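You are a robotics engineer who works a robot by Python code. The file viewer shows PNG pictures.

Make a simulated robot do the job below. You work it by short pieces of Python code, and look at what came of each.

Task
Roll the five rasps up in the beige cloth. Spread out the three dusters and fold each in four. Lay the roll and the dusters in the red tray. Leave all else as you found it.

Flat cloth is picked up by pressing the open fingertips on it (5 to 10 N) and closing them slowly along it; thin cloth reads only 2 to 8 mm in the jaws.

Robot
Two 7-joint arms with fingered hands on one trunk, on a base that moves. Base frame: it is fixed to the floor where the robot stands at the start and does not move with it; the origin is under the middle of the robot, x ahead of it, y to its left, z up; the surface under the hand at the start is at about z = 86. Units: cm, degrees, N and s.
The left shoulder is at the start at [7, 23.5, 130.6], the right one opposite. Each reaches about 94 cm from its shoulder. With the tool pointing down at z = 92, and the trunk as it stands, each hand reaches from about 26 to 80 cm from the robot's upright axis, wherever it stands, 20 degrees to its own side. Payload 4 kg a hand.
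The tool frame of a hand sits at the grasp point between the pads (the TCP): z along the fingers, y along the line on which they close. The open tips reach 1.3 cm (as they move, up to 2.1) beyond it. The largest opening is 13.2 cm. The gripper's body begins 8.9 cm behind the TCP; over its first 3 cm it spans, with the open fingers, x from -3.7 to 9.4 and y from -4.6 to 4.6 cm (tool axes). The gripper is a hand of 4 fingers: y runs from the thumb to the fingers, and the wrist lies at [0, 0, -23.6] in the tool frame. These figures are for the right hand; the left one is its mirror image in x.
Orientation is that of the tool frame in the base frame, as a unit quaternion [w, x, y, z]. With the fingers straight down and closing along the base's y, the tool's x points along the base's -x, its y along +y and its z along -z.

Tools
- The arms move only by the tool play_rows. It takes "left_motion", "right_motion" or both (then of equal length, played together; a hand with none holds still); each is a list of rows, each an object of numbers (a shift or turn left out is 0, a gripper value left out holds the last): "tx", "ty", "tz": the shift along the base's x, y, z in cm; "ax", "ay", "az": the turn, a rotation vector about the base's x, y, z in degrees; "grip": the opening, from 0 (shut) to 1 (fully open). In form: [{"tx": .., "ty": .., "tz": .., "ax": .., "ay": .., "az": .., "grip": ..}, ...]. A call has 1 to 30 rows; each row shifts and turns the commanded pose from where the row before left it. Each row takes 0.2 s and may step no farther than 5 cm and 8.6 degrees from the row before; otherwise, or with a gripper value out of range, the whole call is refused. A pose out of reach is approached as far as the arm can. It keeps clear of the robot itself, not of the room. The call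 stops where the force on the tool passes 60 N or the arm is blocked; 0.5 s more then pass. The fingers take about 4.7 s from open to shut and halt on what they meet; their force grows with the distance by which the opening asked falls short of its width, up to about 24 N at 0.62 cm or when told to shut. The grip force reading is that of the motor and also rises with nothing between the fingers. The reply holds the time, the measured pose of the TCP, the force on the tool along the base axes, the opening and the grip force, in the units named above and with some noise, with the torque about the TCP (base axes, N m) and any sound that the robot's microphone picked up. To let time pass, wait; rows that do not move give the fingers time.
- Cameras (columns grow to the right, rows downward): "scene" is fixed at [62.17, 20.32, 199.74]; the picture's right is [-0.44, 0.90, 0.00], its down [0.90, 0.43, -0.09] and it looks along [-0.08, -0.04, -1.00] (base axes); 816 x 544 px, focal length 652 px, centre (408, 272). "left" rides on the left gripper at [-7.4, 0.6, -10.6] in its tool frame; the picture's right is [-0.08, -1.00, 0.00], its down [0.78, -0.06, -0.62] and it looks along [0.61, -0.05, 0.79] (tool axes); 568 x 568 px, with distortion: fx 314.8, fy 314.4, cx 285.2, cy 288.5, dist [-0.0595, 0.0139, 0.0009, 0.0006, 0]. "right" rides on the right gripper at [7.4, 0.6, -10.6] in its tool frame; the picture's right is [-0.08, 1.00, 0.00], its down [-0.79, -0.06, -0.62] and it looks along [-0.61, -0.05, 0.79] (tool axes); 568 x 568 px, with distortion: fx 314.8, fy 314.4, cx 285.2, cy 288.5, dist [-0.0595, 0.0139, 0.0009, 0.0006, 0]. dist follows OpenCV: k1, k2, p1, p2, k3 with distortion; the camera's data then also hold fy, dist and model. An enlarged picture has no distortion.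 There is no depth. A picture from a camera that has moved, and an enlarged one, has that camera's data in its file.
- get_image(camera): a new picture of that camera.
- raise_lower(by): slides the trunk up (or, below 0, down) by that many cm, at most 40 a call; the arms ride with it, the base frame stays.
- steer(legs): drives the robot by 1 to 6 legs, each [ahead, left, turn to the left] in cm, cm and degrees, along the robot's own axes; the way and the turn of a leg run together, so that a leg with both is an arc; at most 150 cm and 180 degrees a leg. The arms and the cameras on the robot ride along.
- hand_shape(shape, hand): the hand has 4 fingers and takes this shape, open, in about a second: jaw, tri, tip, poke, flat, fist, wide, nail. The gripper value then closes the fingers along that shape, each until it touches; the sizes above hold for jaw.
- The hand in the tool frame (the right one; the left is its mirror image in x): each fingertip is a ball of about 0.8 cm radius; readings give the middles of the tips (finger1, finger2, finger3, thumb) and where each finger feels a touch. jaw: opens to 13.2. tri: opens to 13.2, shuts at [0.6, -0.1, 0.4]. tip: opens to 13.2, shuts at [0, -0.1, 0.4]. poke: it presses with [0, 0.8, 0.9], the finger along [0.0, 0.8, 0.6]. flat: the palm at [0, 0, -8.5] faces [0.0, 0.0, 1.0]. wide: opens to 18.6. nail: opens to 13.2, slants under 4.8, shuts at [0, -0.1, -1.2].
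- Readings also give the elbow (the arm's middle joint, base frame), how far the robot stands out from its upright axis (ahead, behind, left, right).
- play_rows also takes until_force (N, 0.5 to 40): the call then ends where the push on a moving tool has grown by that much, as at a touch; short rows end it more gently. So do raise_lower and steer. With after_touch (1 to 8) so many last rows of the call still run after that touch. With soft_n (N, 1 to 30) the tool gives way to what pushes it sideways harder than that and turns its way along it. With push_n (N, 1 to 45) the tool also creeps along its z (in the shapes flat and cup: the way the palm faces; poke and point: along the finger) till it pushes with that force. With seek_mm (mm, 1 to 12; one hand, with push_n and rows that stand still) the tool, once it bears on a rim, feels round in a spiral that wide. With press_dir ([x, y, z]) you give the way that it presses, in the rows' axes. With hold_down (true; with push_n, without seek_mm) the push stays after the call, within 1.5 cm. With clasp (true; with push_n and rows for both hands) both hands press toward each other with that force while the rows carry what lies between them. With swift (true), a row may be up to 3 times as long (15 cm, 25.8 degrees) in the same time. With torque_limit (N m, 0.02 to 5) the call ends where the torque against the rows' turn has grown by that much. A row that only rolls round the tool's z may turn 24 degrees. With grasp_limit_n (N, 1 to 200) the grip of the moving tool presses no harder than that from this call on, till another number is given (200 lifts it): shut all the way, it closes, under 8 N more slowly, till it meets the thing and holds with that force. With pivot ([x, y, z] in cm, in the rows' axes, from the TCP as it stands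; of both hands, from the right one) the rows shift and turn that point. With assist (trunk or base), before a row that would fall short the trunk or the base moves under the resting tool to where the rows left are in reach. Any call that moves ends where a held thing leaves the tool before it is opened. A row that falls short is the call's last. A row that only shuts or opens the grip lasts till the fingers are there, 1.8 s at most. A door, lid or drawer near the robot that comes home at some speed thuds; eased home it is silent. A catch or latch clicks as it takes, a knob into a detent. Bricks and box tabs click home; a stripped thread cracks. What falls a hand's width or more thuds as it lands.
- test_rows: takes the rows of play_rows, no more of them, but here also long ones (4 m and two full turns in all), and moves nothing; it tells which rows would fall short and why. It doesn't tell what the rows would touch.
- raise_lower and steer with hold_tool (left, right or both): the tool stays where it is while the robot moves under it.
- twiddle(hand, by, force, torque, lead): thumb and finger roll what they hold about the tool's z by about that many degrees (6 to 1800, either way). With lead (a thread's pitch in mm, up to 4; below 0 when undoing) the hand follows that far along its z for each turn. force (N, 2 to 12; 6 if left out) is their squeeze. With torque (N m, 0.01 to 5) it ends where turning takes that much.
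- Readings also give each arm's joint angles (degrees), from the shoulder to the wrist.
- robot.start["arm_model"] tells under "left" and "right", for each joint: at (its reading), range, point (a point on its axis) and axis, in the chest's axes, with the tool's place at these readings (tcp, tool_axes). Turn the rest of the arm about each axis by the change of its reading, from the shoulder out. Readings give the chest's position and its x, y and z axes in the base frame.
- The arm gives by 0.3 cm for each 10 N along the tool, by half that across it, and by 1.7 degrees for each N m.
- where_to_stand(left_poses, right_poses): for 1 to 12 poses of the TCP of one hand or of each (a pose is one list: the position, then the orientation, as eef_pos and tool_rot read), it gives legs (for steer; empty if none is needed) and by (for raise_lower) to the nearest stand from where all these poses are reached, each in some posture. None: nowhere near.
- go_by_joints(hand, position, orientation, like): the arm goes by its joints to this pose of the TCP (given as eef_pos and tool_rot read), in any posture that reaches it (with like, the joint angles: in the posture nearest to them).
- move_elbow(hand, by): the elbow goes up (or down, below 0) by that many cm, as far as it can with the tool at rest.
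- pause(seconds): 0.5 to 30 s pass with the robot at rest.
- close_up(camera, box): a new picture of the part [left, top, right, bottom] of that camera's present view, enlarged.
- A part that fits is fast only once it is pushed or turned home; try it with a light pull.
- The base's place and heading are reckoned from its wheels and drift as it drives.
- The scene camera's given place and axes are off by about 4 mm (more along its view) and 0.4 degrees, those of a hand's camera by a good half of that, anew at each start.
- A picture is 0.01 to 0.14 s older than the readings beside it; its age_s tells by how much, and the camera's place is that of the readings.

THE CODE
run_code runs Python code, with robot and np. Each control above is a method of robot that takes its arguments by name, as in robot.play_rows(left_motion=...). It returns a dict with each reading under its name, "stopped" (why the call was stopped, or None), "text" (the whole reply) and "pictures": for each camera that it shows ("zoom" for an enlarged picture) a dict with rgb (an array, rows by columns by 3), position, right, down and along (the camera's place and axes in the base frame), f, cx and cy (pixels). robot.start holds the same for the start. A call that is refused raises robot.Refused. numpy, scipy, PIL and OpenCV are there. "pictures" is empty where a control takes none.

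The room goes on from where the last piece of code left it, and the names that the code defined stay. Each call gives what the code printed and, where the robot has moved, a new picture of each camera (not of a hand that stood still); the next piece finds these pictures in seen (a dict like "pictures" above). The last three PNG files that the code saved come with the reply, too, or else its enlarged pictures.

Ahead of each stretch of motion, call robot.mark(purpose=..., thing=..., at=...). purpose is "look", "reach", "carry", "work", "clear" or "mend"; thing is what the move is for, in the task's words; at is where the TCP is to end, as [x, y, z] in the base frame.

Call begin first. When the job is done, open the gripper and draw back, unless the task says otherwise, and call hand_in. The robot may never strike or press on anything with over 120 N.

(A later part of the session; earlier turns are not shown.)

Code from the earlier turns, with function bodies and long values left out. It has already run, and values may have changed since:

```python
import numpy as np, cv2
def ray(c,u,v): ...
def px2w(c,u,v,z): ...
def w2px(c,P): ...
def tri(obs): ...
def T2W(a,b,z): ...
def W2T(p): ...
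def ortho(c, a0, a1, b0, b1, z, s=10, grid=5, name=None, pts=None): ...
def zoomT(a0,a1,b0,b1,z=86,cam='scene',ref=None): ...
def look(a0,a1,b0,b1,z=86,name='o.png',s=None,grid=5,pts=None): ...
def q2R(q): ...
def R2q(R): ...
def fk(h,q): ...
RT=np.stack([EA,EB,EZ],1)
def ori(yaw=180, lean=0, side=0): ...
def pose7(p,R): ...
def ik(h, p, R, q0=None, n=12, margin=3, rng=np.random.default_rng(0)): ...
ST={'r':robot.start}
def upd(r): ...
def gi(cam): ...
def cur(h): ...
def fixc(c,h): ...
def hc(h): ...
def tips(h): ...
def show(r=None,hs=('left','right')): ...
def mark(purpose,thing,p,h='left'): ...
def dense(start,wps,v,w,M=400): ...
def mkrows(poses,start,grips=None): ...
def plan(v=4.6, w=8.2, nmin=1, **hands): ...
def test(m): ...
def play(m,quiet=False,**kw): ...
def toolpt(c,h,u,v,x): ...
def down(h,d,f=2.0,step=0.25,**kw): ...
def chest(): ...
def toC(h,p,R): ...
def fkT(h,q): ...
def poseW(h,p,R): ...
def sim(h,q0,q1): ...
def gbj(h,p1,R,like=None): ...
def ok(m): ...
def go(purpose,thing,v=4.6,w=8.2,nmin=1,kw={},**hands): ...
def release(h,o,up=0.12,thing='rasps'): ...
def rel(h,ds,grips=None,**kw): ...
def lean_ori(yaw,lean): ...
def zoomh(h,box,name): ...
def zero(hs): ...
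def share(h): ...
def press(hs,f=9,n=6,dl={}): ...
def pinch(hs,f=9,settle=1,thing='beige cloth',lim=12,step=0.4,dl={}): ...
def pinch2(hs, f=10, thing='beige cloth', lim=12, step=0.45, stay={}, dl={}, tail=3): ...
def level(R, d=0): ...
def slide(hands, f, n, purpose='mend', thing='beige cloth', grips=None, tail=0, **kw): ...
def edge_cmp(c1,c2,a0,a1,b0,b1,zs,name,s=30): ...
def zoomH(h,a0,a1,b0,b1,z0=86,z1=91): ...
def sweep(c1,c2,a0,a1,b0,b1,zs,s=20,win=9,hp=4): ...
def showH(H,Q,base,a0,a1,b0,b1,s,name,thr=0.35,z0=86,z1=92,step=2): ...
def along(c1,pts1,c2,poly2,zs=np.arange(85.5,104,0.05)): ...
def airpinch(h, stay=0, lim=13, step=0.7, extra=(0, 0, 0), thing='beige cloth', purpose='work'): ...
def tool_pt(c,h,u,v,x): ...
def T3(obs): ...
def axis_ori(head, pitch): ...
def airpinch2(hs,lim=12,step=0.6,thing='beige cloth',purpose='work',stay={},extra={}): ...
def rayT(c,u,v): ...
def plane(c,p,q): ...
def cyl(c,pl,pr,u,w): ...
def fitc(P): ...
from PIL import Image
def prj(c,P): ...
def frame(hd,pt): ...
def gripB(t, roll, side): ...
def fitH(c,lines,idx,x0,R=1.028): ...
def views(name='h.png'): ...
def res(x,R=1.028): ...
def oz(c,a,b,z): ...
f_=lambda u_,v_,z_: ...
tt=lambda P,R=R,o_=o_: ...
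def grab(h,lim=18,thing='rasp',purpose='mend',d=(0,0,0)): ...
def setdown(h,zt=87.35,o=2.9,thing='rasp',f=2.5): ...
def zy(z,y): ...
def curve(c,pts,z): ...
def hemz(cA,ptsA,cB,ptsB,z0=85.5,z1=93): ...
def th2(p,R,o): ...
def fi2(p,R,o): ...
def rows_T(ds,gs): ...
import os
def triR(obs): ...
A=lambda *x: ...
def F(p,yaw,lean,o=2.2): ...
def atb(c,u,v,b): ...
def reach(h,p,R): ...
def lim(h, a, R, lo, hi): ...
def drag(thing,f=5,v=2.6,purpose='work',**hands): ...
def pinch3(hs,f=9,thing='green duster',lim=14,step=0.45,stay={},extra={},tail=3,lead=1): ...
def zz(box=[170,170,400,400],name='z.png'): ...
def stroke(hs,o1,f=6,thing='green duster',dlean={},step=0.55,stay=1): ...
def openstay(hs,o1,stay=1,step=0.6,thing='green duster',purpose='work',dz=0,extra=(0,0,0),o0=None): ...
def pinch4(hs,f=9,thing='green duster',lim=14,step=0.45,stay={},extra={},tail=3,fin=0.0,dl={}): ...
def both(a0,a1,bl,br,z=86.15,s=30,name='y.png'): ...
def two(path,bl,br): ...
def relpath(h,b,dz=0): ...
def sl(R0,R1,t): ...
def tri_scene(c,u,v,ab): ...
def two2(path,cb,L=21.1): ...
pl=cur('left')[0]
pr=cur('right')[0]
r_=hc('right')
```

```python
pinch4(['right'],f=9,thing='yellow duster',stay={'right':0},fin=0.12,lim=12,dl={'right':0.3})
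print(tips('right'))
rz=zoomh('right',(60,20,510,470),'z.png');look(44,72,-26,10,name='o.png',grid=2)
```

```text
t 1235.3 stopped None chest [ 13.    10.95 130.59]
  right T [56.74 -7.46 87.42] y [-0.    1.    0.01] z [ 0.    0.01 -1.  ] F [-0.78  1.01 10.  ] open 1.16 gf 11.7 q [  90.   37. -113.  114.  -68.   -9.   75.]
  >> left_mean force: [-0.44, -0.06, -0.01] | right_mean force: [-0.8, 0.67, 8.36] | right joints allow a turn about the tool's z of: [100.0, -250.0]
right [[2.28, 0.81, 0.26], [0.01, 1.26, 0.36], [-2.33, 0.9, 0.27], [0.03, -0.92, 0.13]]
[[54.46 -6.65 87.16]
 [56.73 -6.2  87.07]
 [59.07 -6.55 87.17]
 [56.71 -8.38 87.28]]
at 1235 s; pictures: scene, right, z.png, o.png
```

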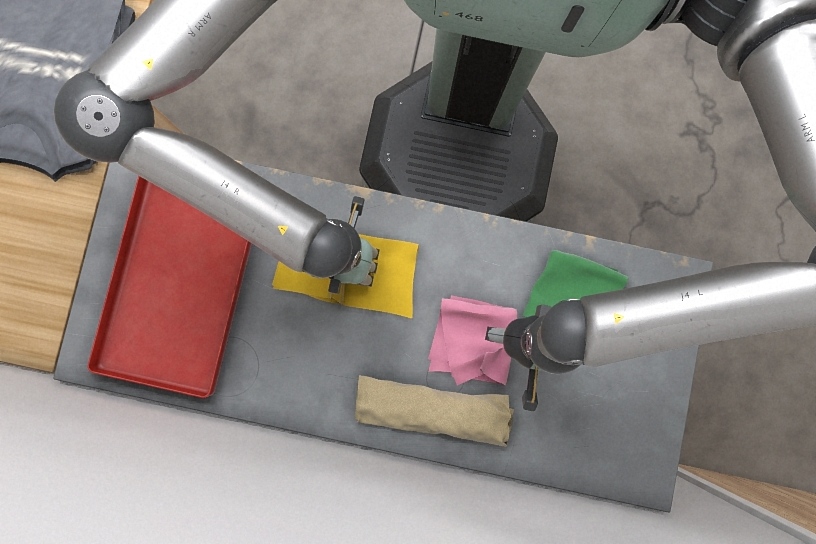

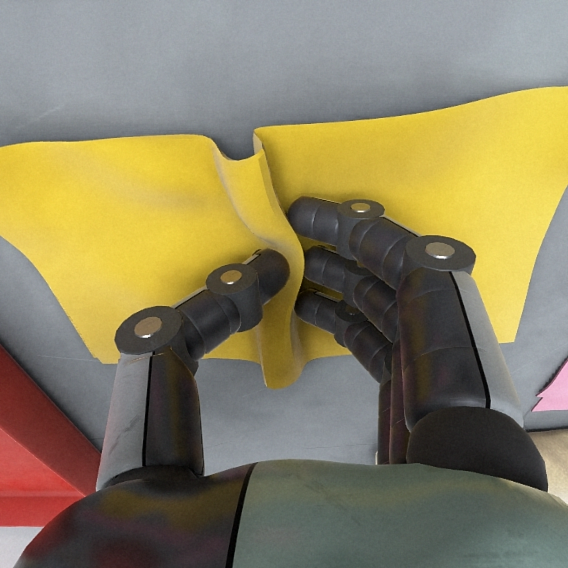

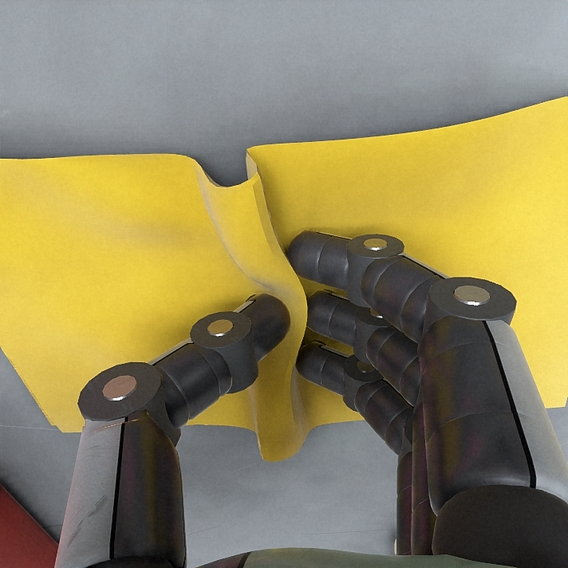

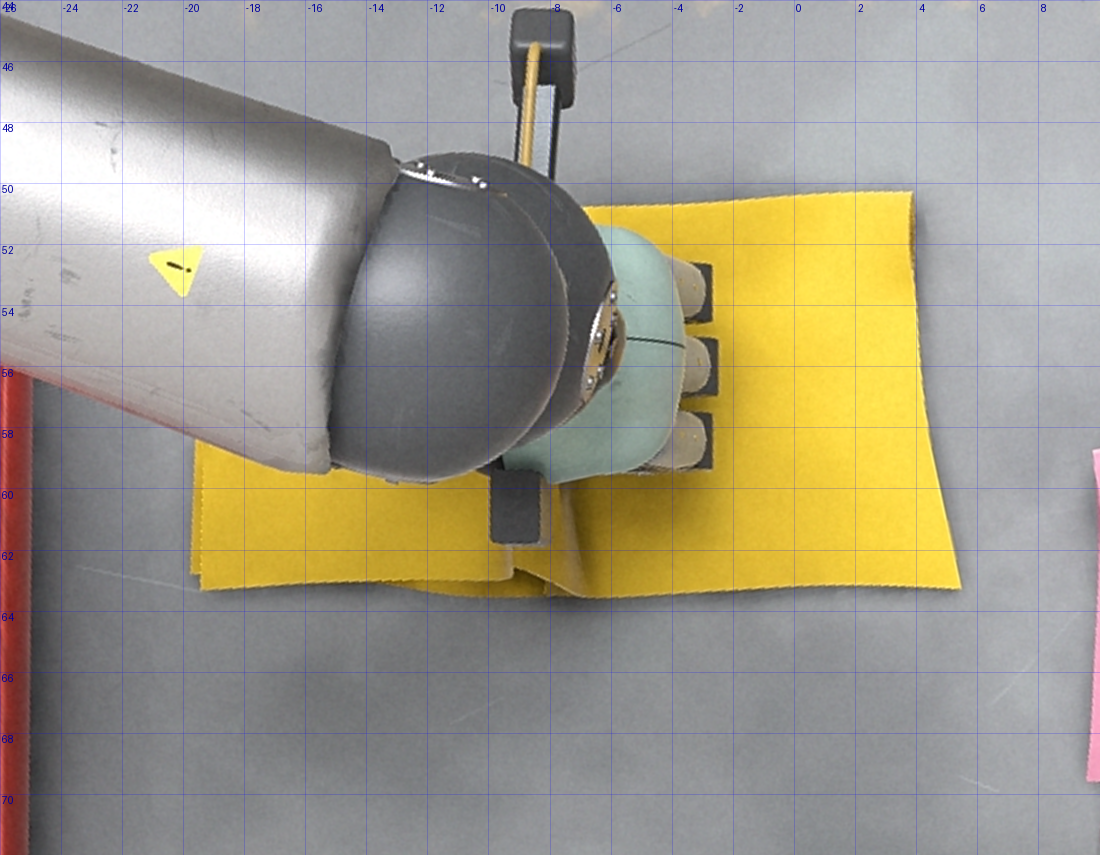

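```python
p=cur('right')[0]
go('work','yellow duster',v=2.2,right=[(p+A(0,0,2.5),None,None),(A(57.3,-7.8,96),ori(93),None),(A(62,-9.5,101.5),ori(125,5),None),(A(74,-12,102.5),ori(180,22),None)])
print(tips('right'))
rz=zoomh('right',(60,20,510,470),'z.png');look(56,88,-28,6,name='o.png',grid=2)
```

```text
t 1239.3 stopped None chest [ 13.12  10.89 130.68]
  right T [ 74.02 -12.17 102.13] y [-0.93 -0.   -0.38] z [ 0.38 -0.   -0.93] F [-0.24 -0.56  0.7 ] open 0.37 gf 12.2 q [ 114.   39. -122.  107.  -61.   -8.  -24.]
  >> right joints allow a turn about the tool's z of: [200.0, -150.0]
[[ 73.63 -14.47 101.69]
 [ 73.05 -12.16 101.3 ]
 [ 73.7   -9.81 101.62]
 [ 74.57 -12.12 102.31]]
at 1240 s; pictures: scene, right, z.png, o.png
```

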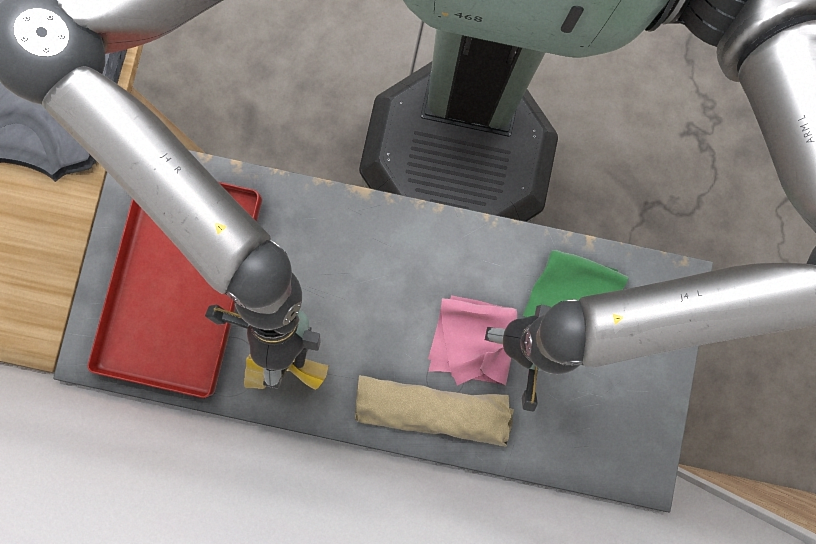

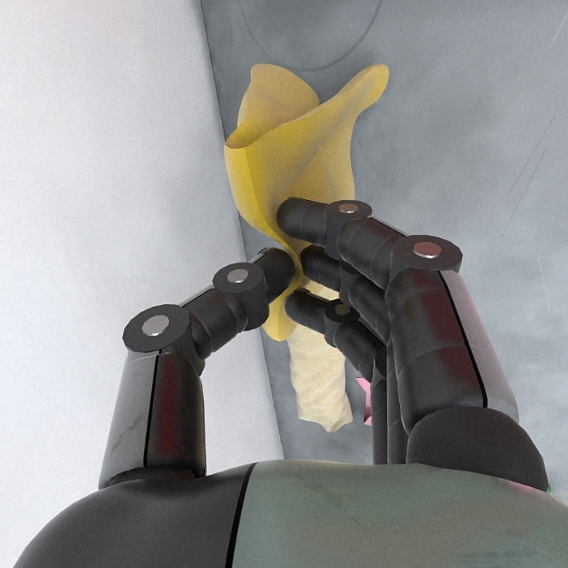

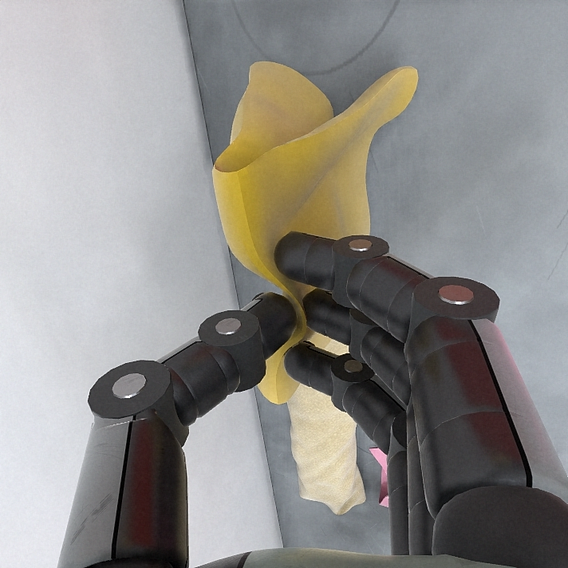

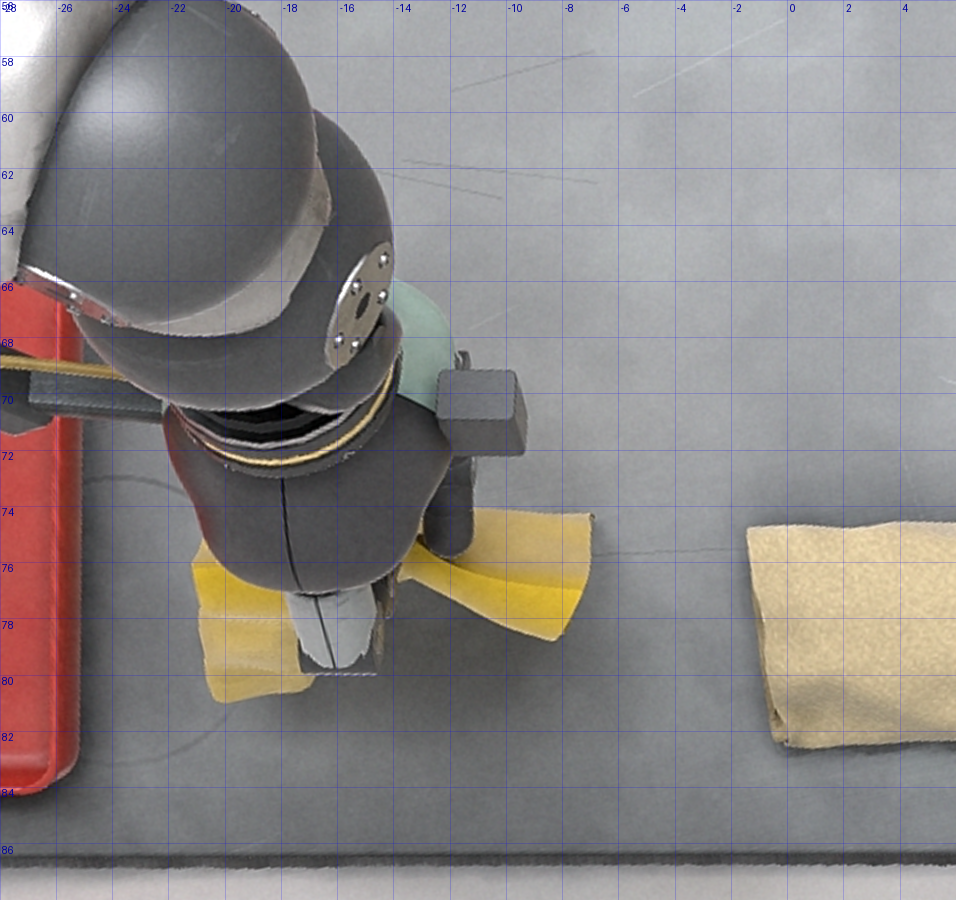

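```python
def sph(c,u,v,P,r):
    o,d=ray(c,u,v);o=W2T(o);d=RT.T@d;d/=np.linalg.norm(d);w=o-P;b=w@d;q=b*b-(w@w-r*r)
    return (o+d*(-b+np.sqrt(q))).round(2)
r_=hc('right');P=cur('right')[0]
for uv in ((386,68),(253,67),(354,190)):
    print(uv,[sph(r_,*uv,P,r) for r in (13.0,14.0)])
```

```text
(386, 68) [array([ 72.12, -18.55,  90.97]), array([ 72.28, -18.49,  89.76])]
(253, 67) [array([ 79.31, -19.1 ,  92.49]), array([ 79.85, -19.07,  91.44])]
(354, 190) [array([ 73.91, -10.94,  89.19]), array([ 74.1 , -10.57,  88.22])]
at 1240 s; pictures: none, as the robot has not moved
```

```python
go('work','yellow duster',v=1.8,right=[(A(73,-12,99.9),ori(180,28),None),(A(68,-12,98.2),ori(180,28),None),(A(63,-12,96.4),ori(180,26),None),(A(58.5,-12,92.8),ori(180,24),None)])
rz=zoomh('right',(20,0,480,460),'z.png');look(50,82,-28,6,name='o.png',grid=2)
```

```text
t 1243.3 stopped None chest [ 13.07  10.82 130.6 ]
  right T [ 58.43 -12.    92.79] y [-0.91  0.01 -0.41] z [ 0.41  0.   -0.91] F [ 0.08 -0.53  1.  ] open 0.36 gf 11.9 q [ 101.   47. -122.  134.  -63.  -35.   -9.]
  >> right joints allow a turn about the tool's z of: [180.0, -160.0]
at 1243 s; pictures: scene, right, z.png, o.png
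```

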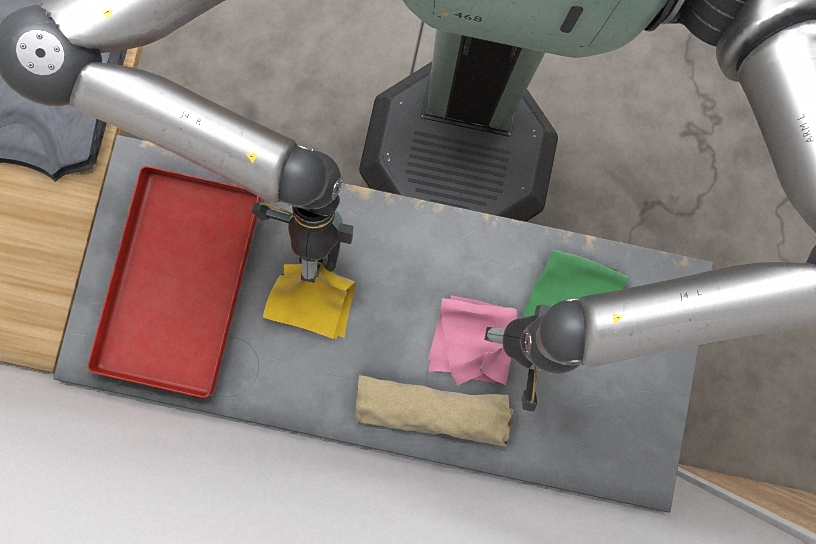

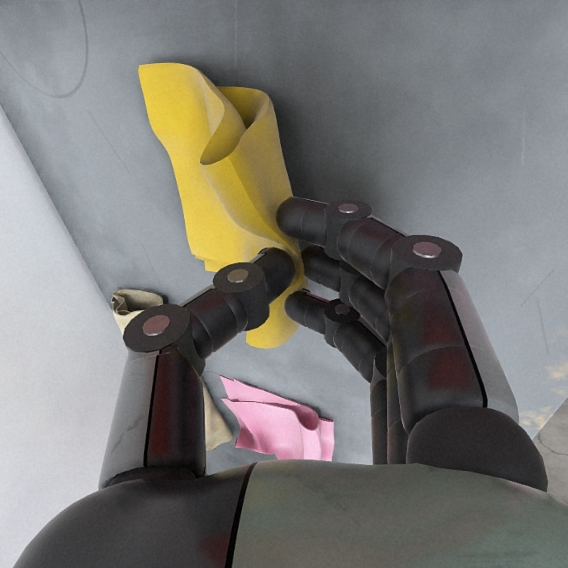

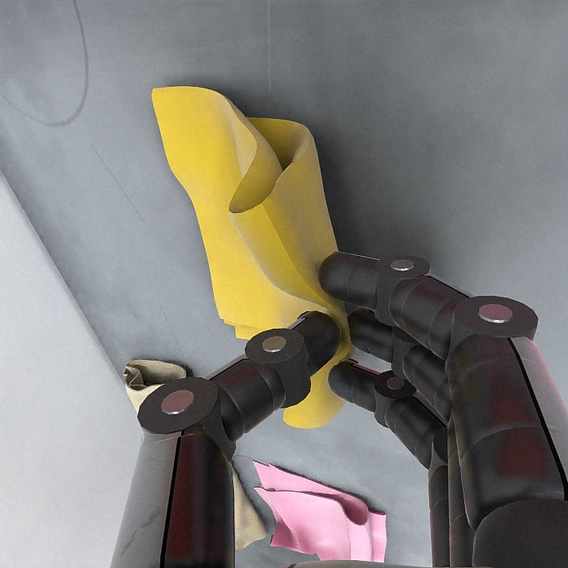

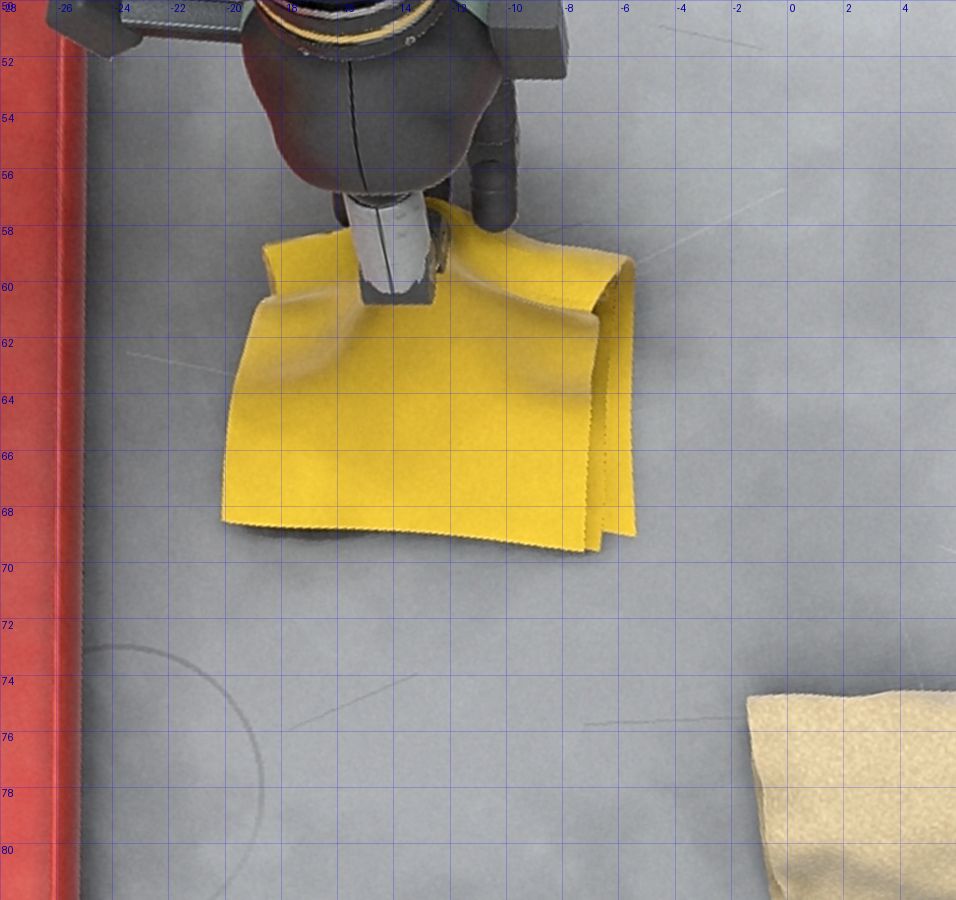

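```python
go('work','yellow duster',v=1.6,right=[(A(56,-12,90.5),ori(180,22),None),(A(53.6,-12,88.45),ori(180,20),None)])
go('clear','yellow duster',v=0.8,w=3,nmin=9,right=relpath('right',-12,0.3))
print(tips('right'))
rz=zoomh('right',(0,40,460,500),'z.png');look(44,74,-28,6,name='o.png',grid=2)
```

```text
t 1245.1 stopped None chest [ 13.04  10.84 130.6 ]
  right T [ 53.55 -11.97  88.42] y [-0.94 -0.   -0.34] z [ 0.34 -0.   -0.94] F [0.02 0.1  1.2 ] open 0.02 gf 12.3 q [  95.   47. -125.  135.  -62.  -39.   -8.]
  >> right joints allow a turn about the tool's z of: [180.0, -170.0]
t 1247.2 stopped None chest [ 13.06  10.87 130.64]
  right T [ 48.83 -12.02  88.6 ] y [-1.   -0.   -0.09] z [ 0.09  0.   -1.  ] F [ 0.17 -0.14  0.7 ] open 3.49 gf 0.0 q [  97.   46. -124.  135.  -65.  -21.   -6.]
  >> right joints allow a turn about the tool's z of: [180.0, -170.0]
[[ 46.26 -14.4   87.86]
 [ 46.22 -12.    87.85]
 [ 46.29  -9.77  87.77]
 [ 51.52 -11.99  88.37]]
at 1247 s; pictures: scene, right, z.png, o.png
```

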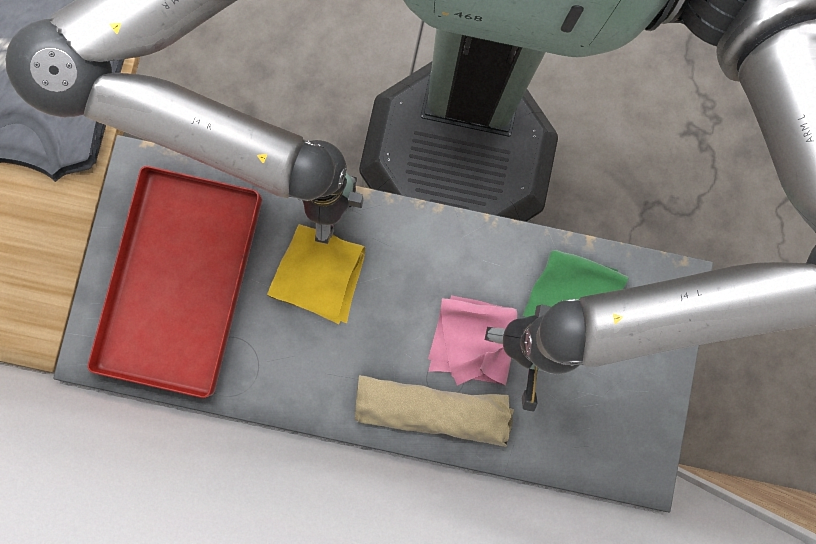

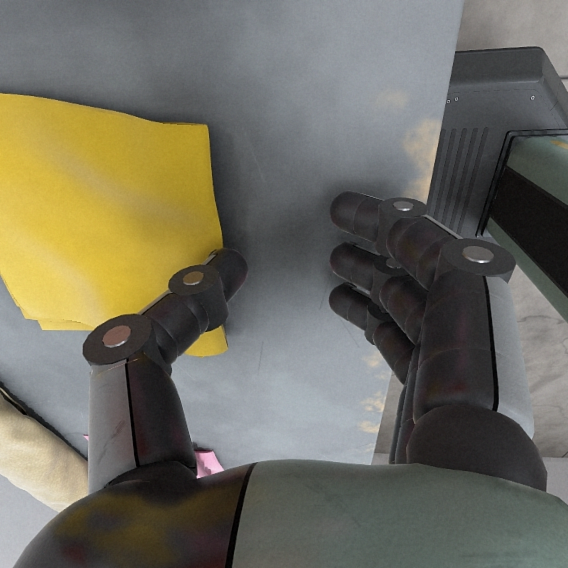

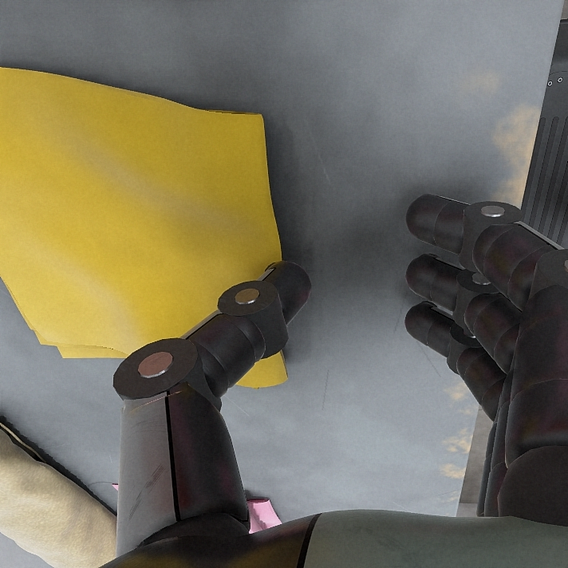

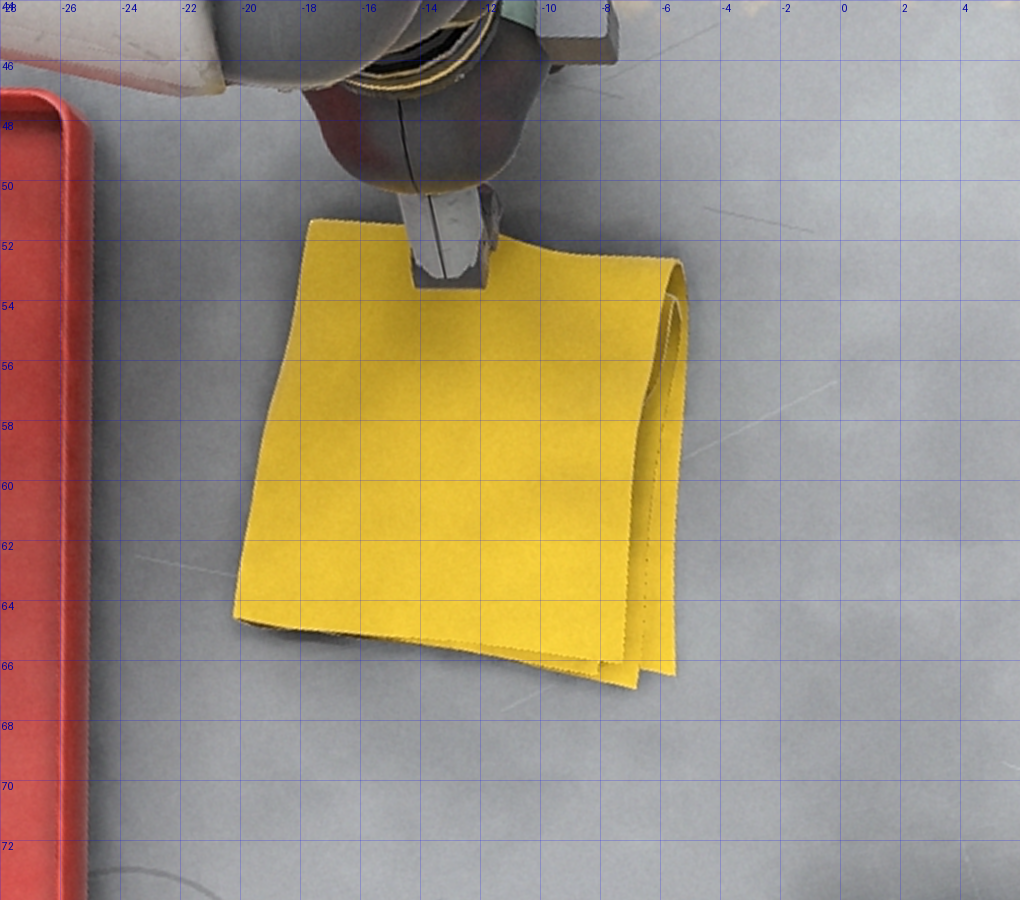

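```python
Rp=ori(90,0,-2.0)
go('mend','pink duster',v=2,left=[(th2(A(63.6,19.65,88.6),Rp,3.7),Rp,3.7)])
print(tips('left'))
l_=hc('left');ortho(l_,55,75,8,30,86.6,s=42,grid=1,name='y.png',pts=[t[:2] for t in tips('left')])
```

```text
t 1248.6 stopped None chest [ 13.08  10.88 130.65]
  left T [63.57 22.46 88.87] y [ 0.    1.   -0.03] z [-0.   -0.03 -1.  ] F [-0.61  0.04  0.4 ] open 3.67 gf 0.1 q [ 103.   23. -128.  102.  -53.    6. -104.]
  >> left joints allow a turn about the tool's z of: [70.0, -280.0]
[[65.84 25.11 88.32]
 [63.6  25.14 88.29]
 [61.33 25.11 88.27]
 [63.59 19.51 88.55]]
at 1249 s; pictures: scene, left, y.png
```

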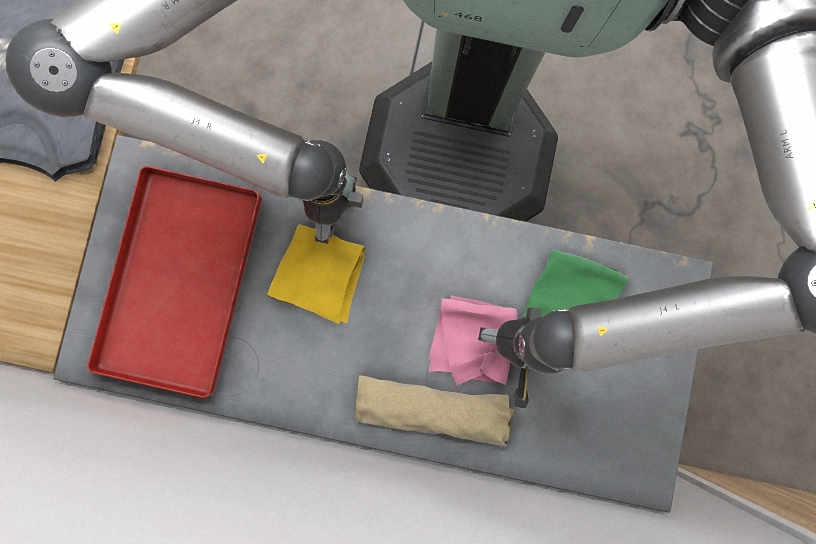

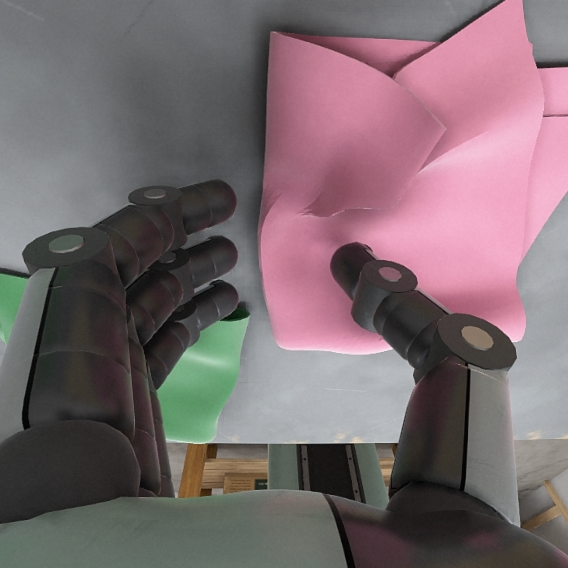

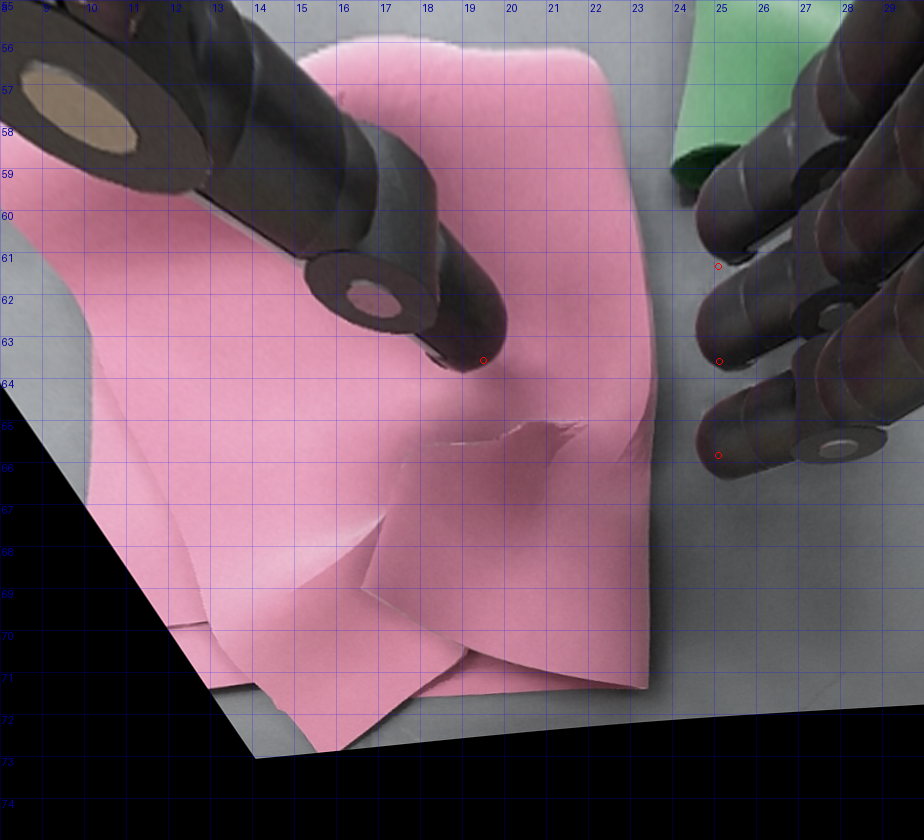

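```python
go('mend','pink duster',v=1.2,left=[(th2(A(63.5,19.4,87.45),Rp,3.7),Rp,3.7)])
zero(['left']);mark('mend','pink duster',cur('left')[0],'left')
press(['left'],f=8,n=6)
print(tips('left'));lz=zoomh('left',(130,100,430,400),'z.png')
```

```text
t 1249.5 stopped None chest [ 13.08  10.91 130.26]
  left T [63.49 22.26 87.78] y [-0.01  1.   -0.03] z [ 0.   -0.03 -1.  ] F [-0.85 -0.1  -0.3 ] open 3.67 gf 0.0 q [ 101.   23. -128.  102.  -54.    4. -103.]
  >> left joints allow a turn about the tool's z of: [70.0, -280.0]
left thumb share,F,x (0.71, 7.3, 1.5) z 87.34 tips z [0.45 0.49 0.52 0.39] [-0.06, -0.03, 0.0] None
[[65.84 24.78 86.8 ]
 [63.6  24.8  86.76]
 [61.33 24.75 86.72]
 [63.56 19.27 87.05]]
at 1251 s; pictures: scene, left, z.png
```

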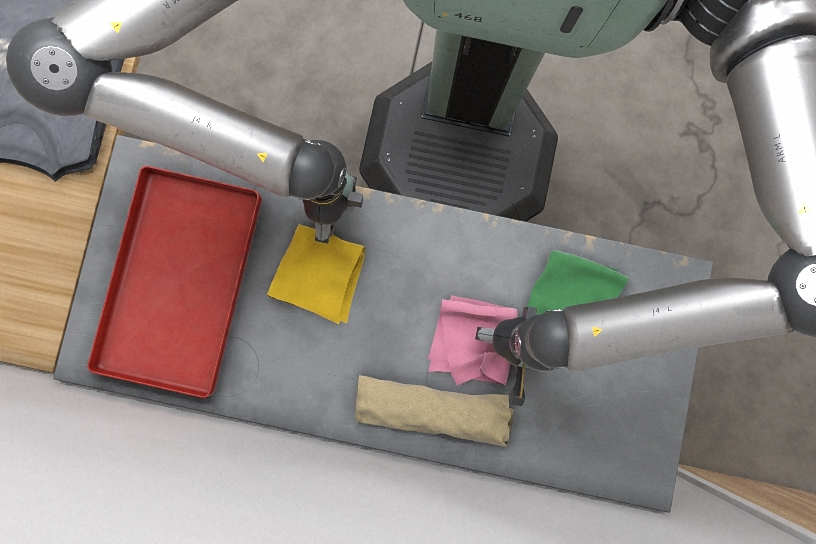

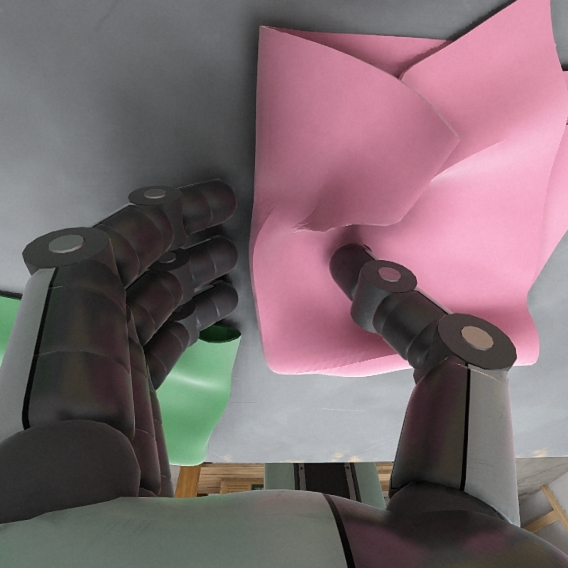

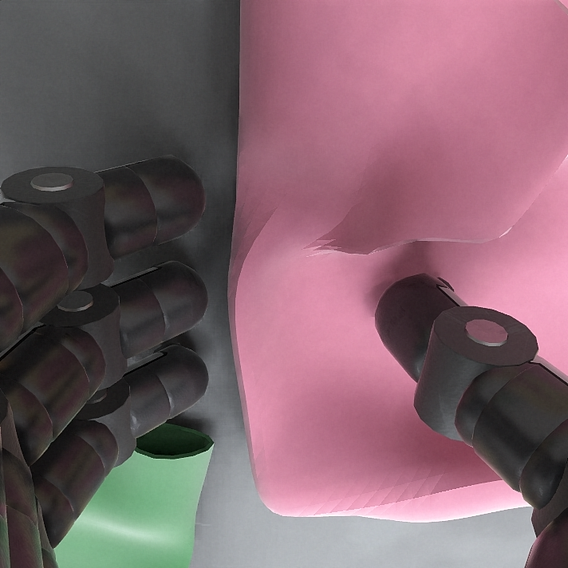

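```python
def pinch5(hs,purpose='work',**kw):
    global mark
    m0=mark
    mark=lambda p,t,q,h: m0(purpose,t,q,h)
    try: return pinch4(hs,**kw)
    finally: mark=m0
pinch5(['left'],purpose='mend',f=8,thing='pink duster',stay={'left':1},fin=0.12,lim=12,step=0.4)
print(tips('left'));lz=zoomh('left',(130,60,470,400),'z.png');look(52,80,2,32,name='o.png',grid=2)
```

```text
t 1253.5 stopped None chest [ 12.98  10.86 130.27]
  left T [63.55 20.6  87.17] y [-0.01  1.   -0.03] z [ 0.   -0.03 -1.  ] F [-1.16  2.85  8.7 ] open 1.33 gf 11.6 q [ 100.   21. -127.  100.  -54.    4. -102.]
  >> left_mean force: [-1.37, 2.61, 8.42] | left_touch: [-, [0.19, 1.31, 1.32], -, -] | right_mean force: [0.04, -0.07, 0.76] | left joints allow a turn about the tool's z of: [80.0, -280.0]
left [[-2.31, 1.12, 0.33], [-0.04, 1.48, 0.41], [2.27, 1.19, 0.46], [0.01, -0.78, 0.03]]
[[65.85 21.72 86.81]
 [63.58 22.07 86.72]
 [61.27 21.76 86.67]
 [63.54 19.82 87.16]]
at 1254 s; pictures: scene, left, z.png, o.png
```

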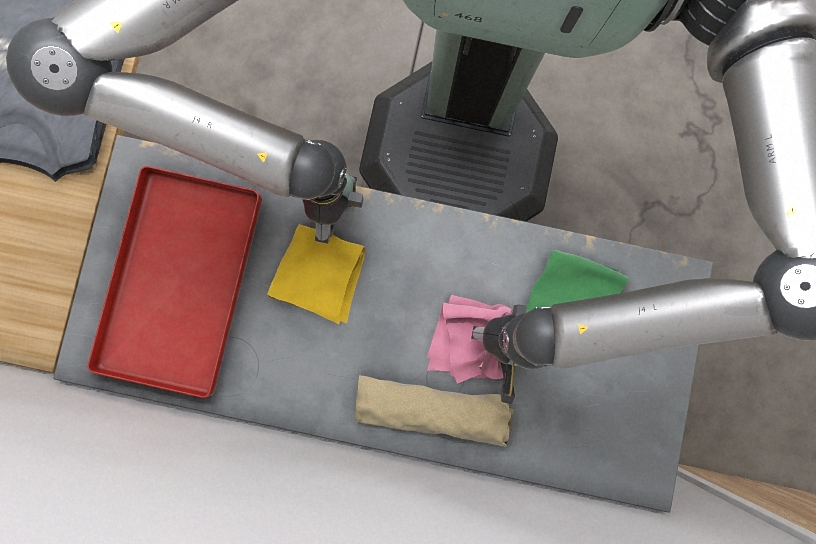

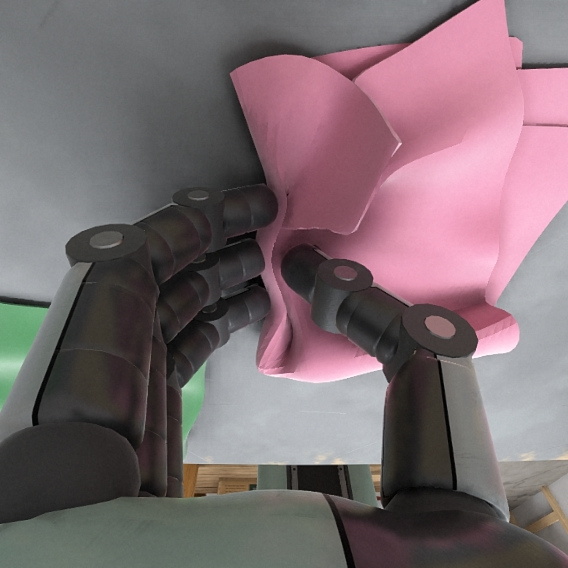

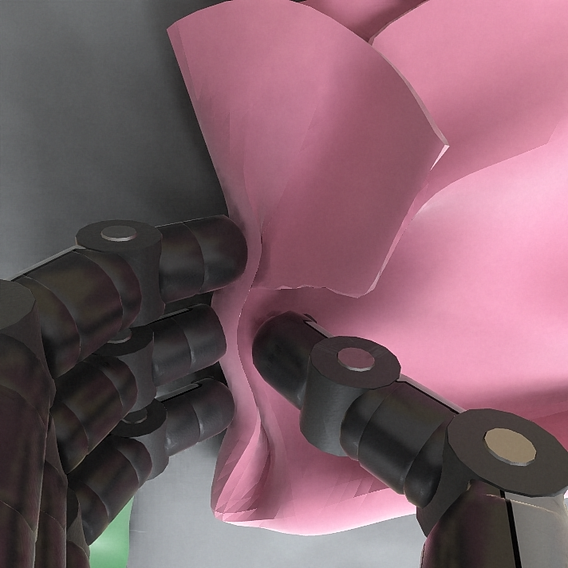

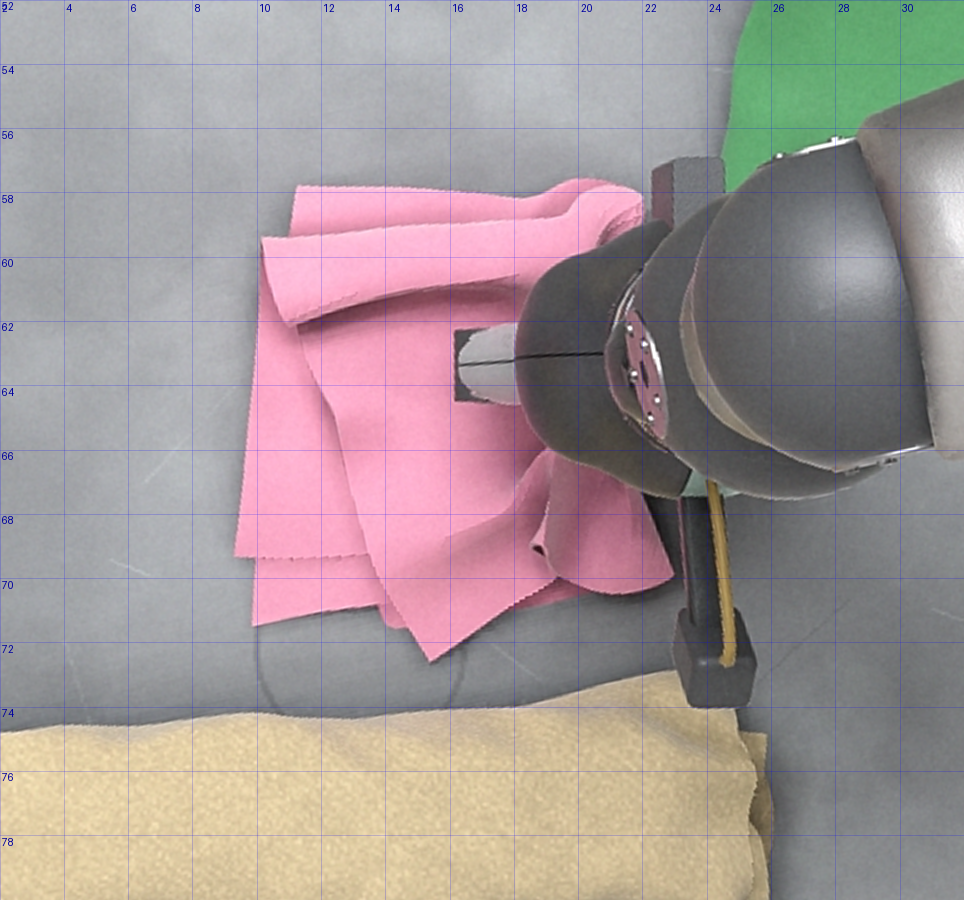

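```python
p=cur('left')[0]
go('mend','pink duster',v=2.0,left=[(p+A(0,-0.3,2.5),None,None),(A(63.5,17,96),ori(92),None),(A(64.5,14,102),ori(125,4),None),(A(69,12,103),ori(180,15),None)])
print(tips('left'));lz=zoomh('left',(100,0,500,400),'z.png');look(52,84,-4,28,name='o.png',grid=2)
```

```text
t 1258.5 stopped None chest [ 13.08  10.81 130.22]
  left T [ 68.99  11.91 102.75] y [-0.96  0.   -0.26] z [ 0.26 -0.   -0.96] F [-0.41 -0.    0.1 ] open 0.34 gf 12.1 q [ 110.   13. -110.  101.  -70.    1.   -4.]
  >> left joints allow a turn about the tool's z of: [180.0, -180.0]
[[ 68.64  14.24 102.4 ]
 [ 67.99  11.89 101.84]
 [ 68.59   9.61 102.31]
 [ 69.6   11.9  102.79]]
at 1259 s; pictures: scene, left, z.png, o.png
```

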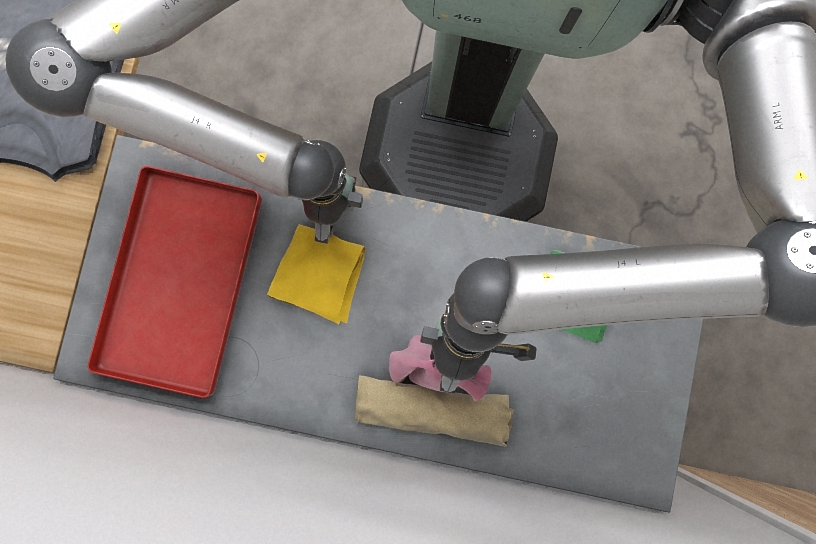

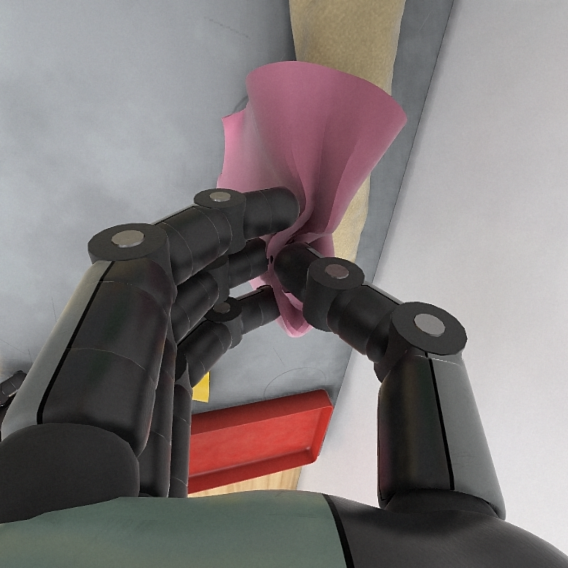

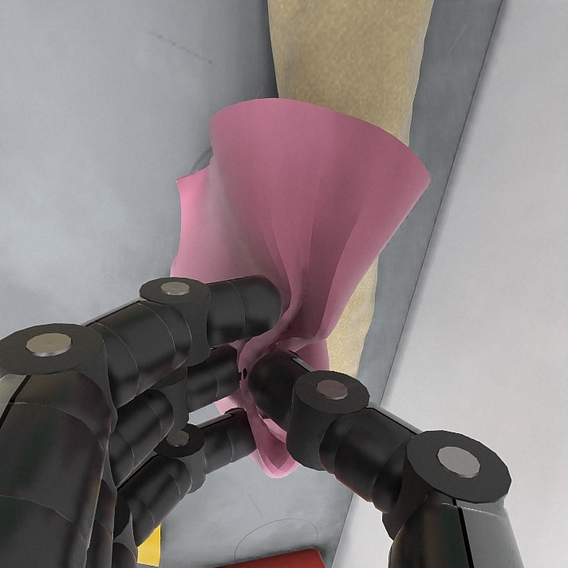

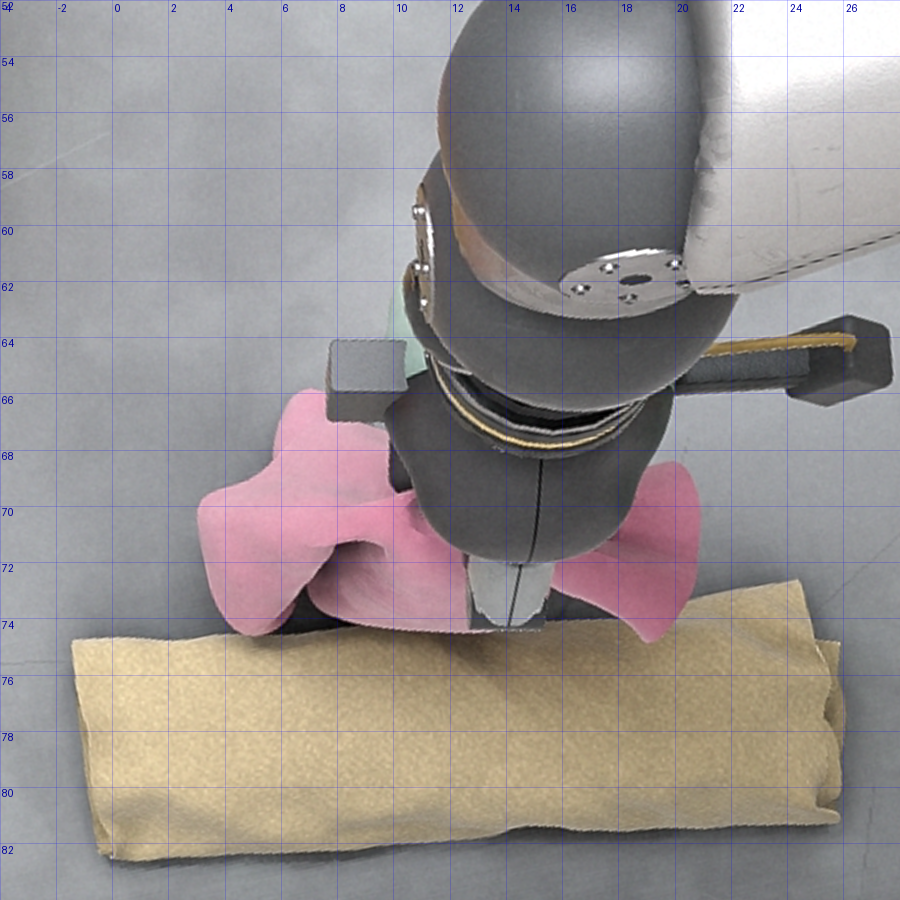

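```python
r_=hc('right');Image.fromarray(r_['rgb']).resize((900,900),Image.LANCZOS).save('y.png')
lz=zoomh('left',(190,40,430,280),'z1.png');lz2=zoomh('left',(230,190,390,350),'z2.png')
Image.fromarray(np.hstack([lz['rgb'],lz2['rgb']])).resize((1700,850),Image.LANCZOS).save('z.png');os.remove('z1.png');os.remove('z2.png')
print(ST['r']['left_fingertips'])
```

```text
[[-2.33, 0.43, 0.24], [0.02, 1.2, 0.62], [2.3, 0.49, 0.33], [0.01, -0.6, 0.12]]
at 1259 s; pictures: y.png, z.png
```

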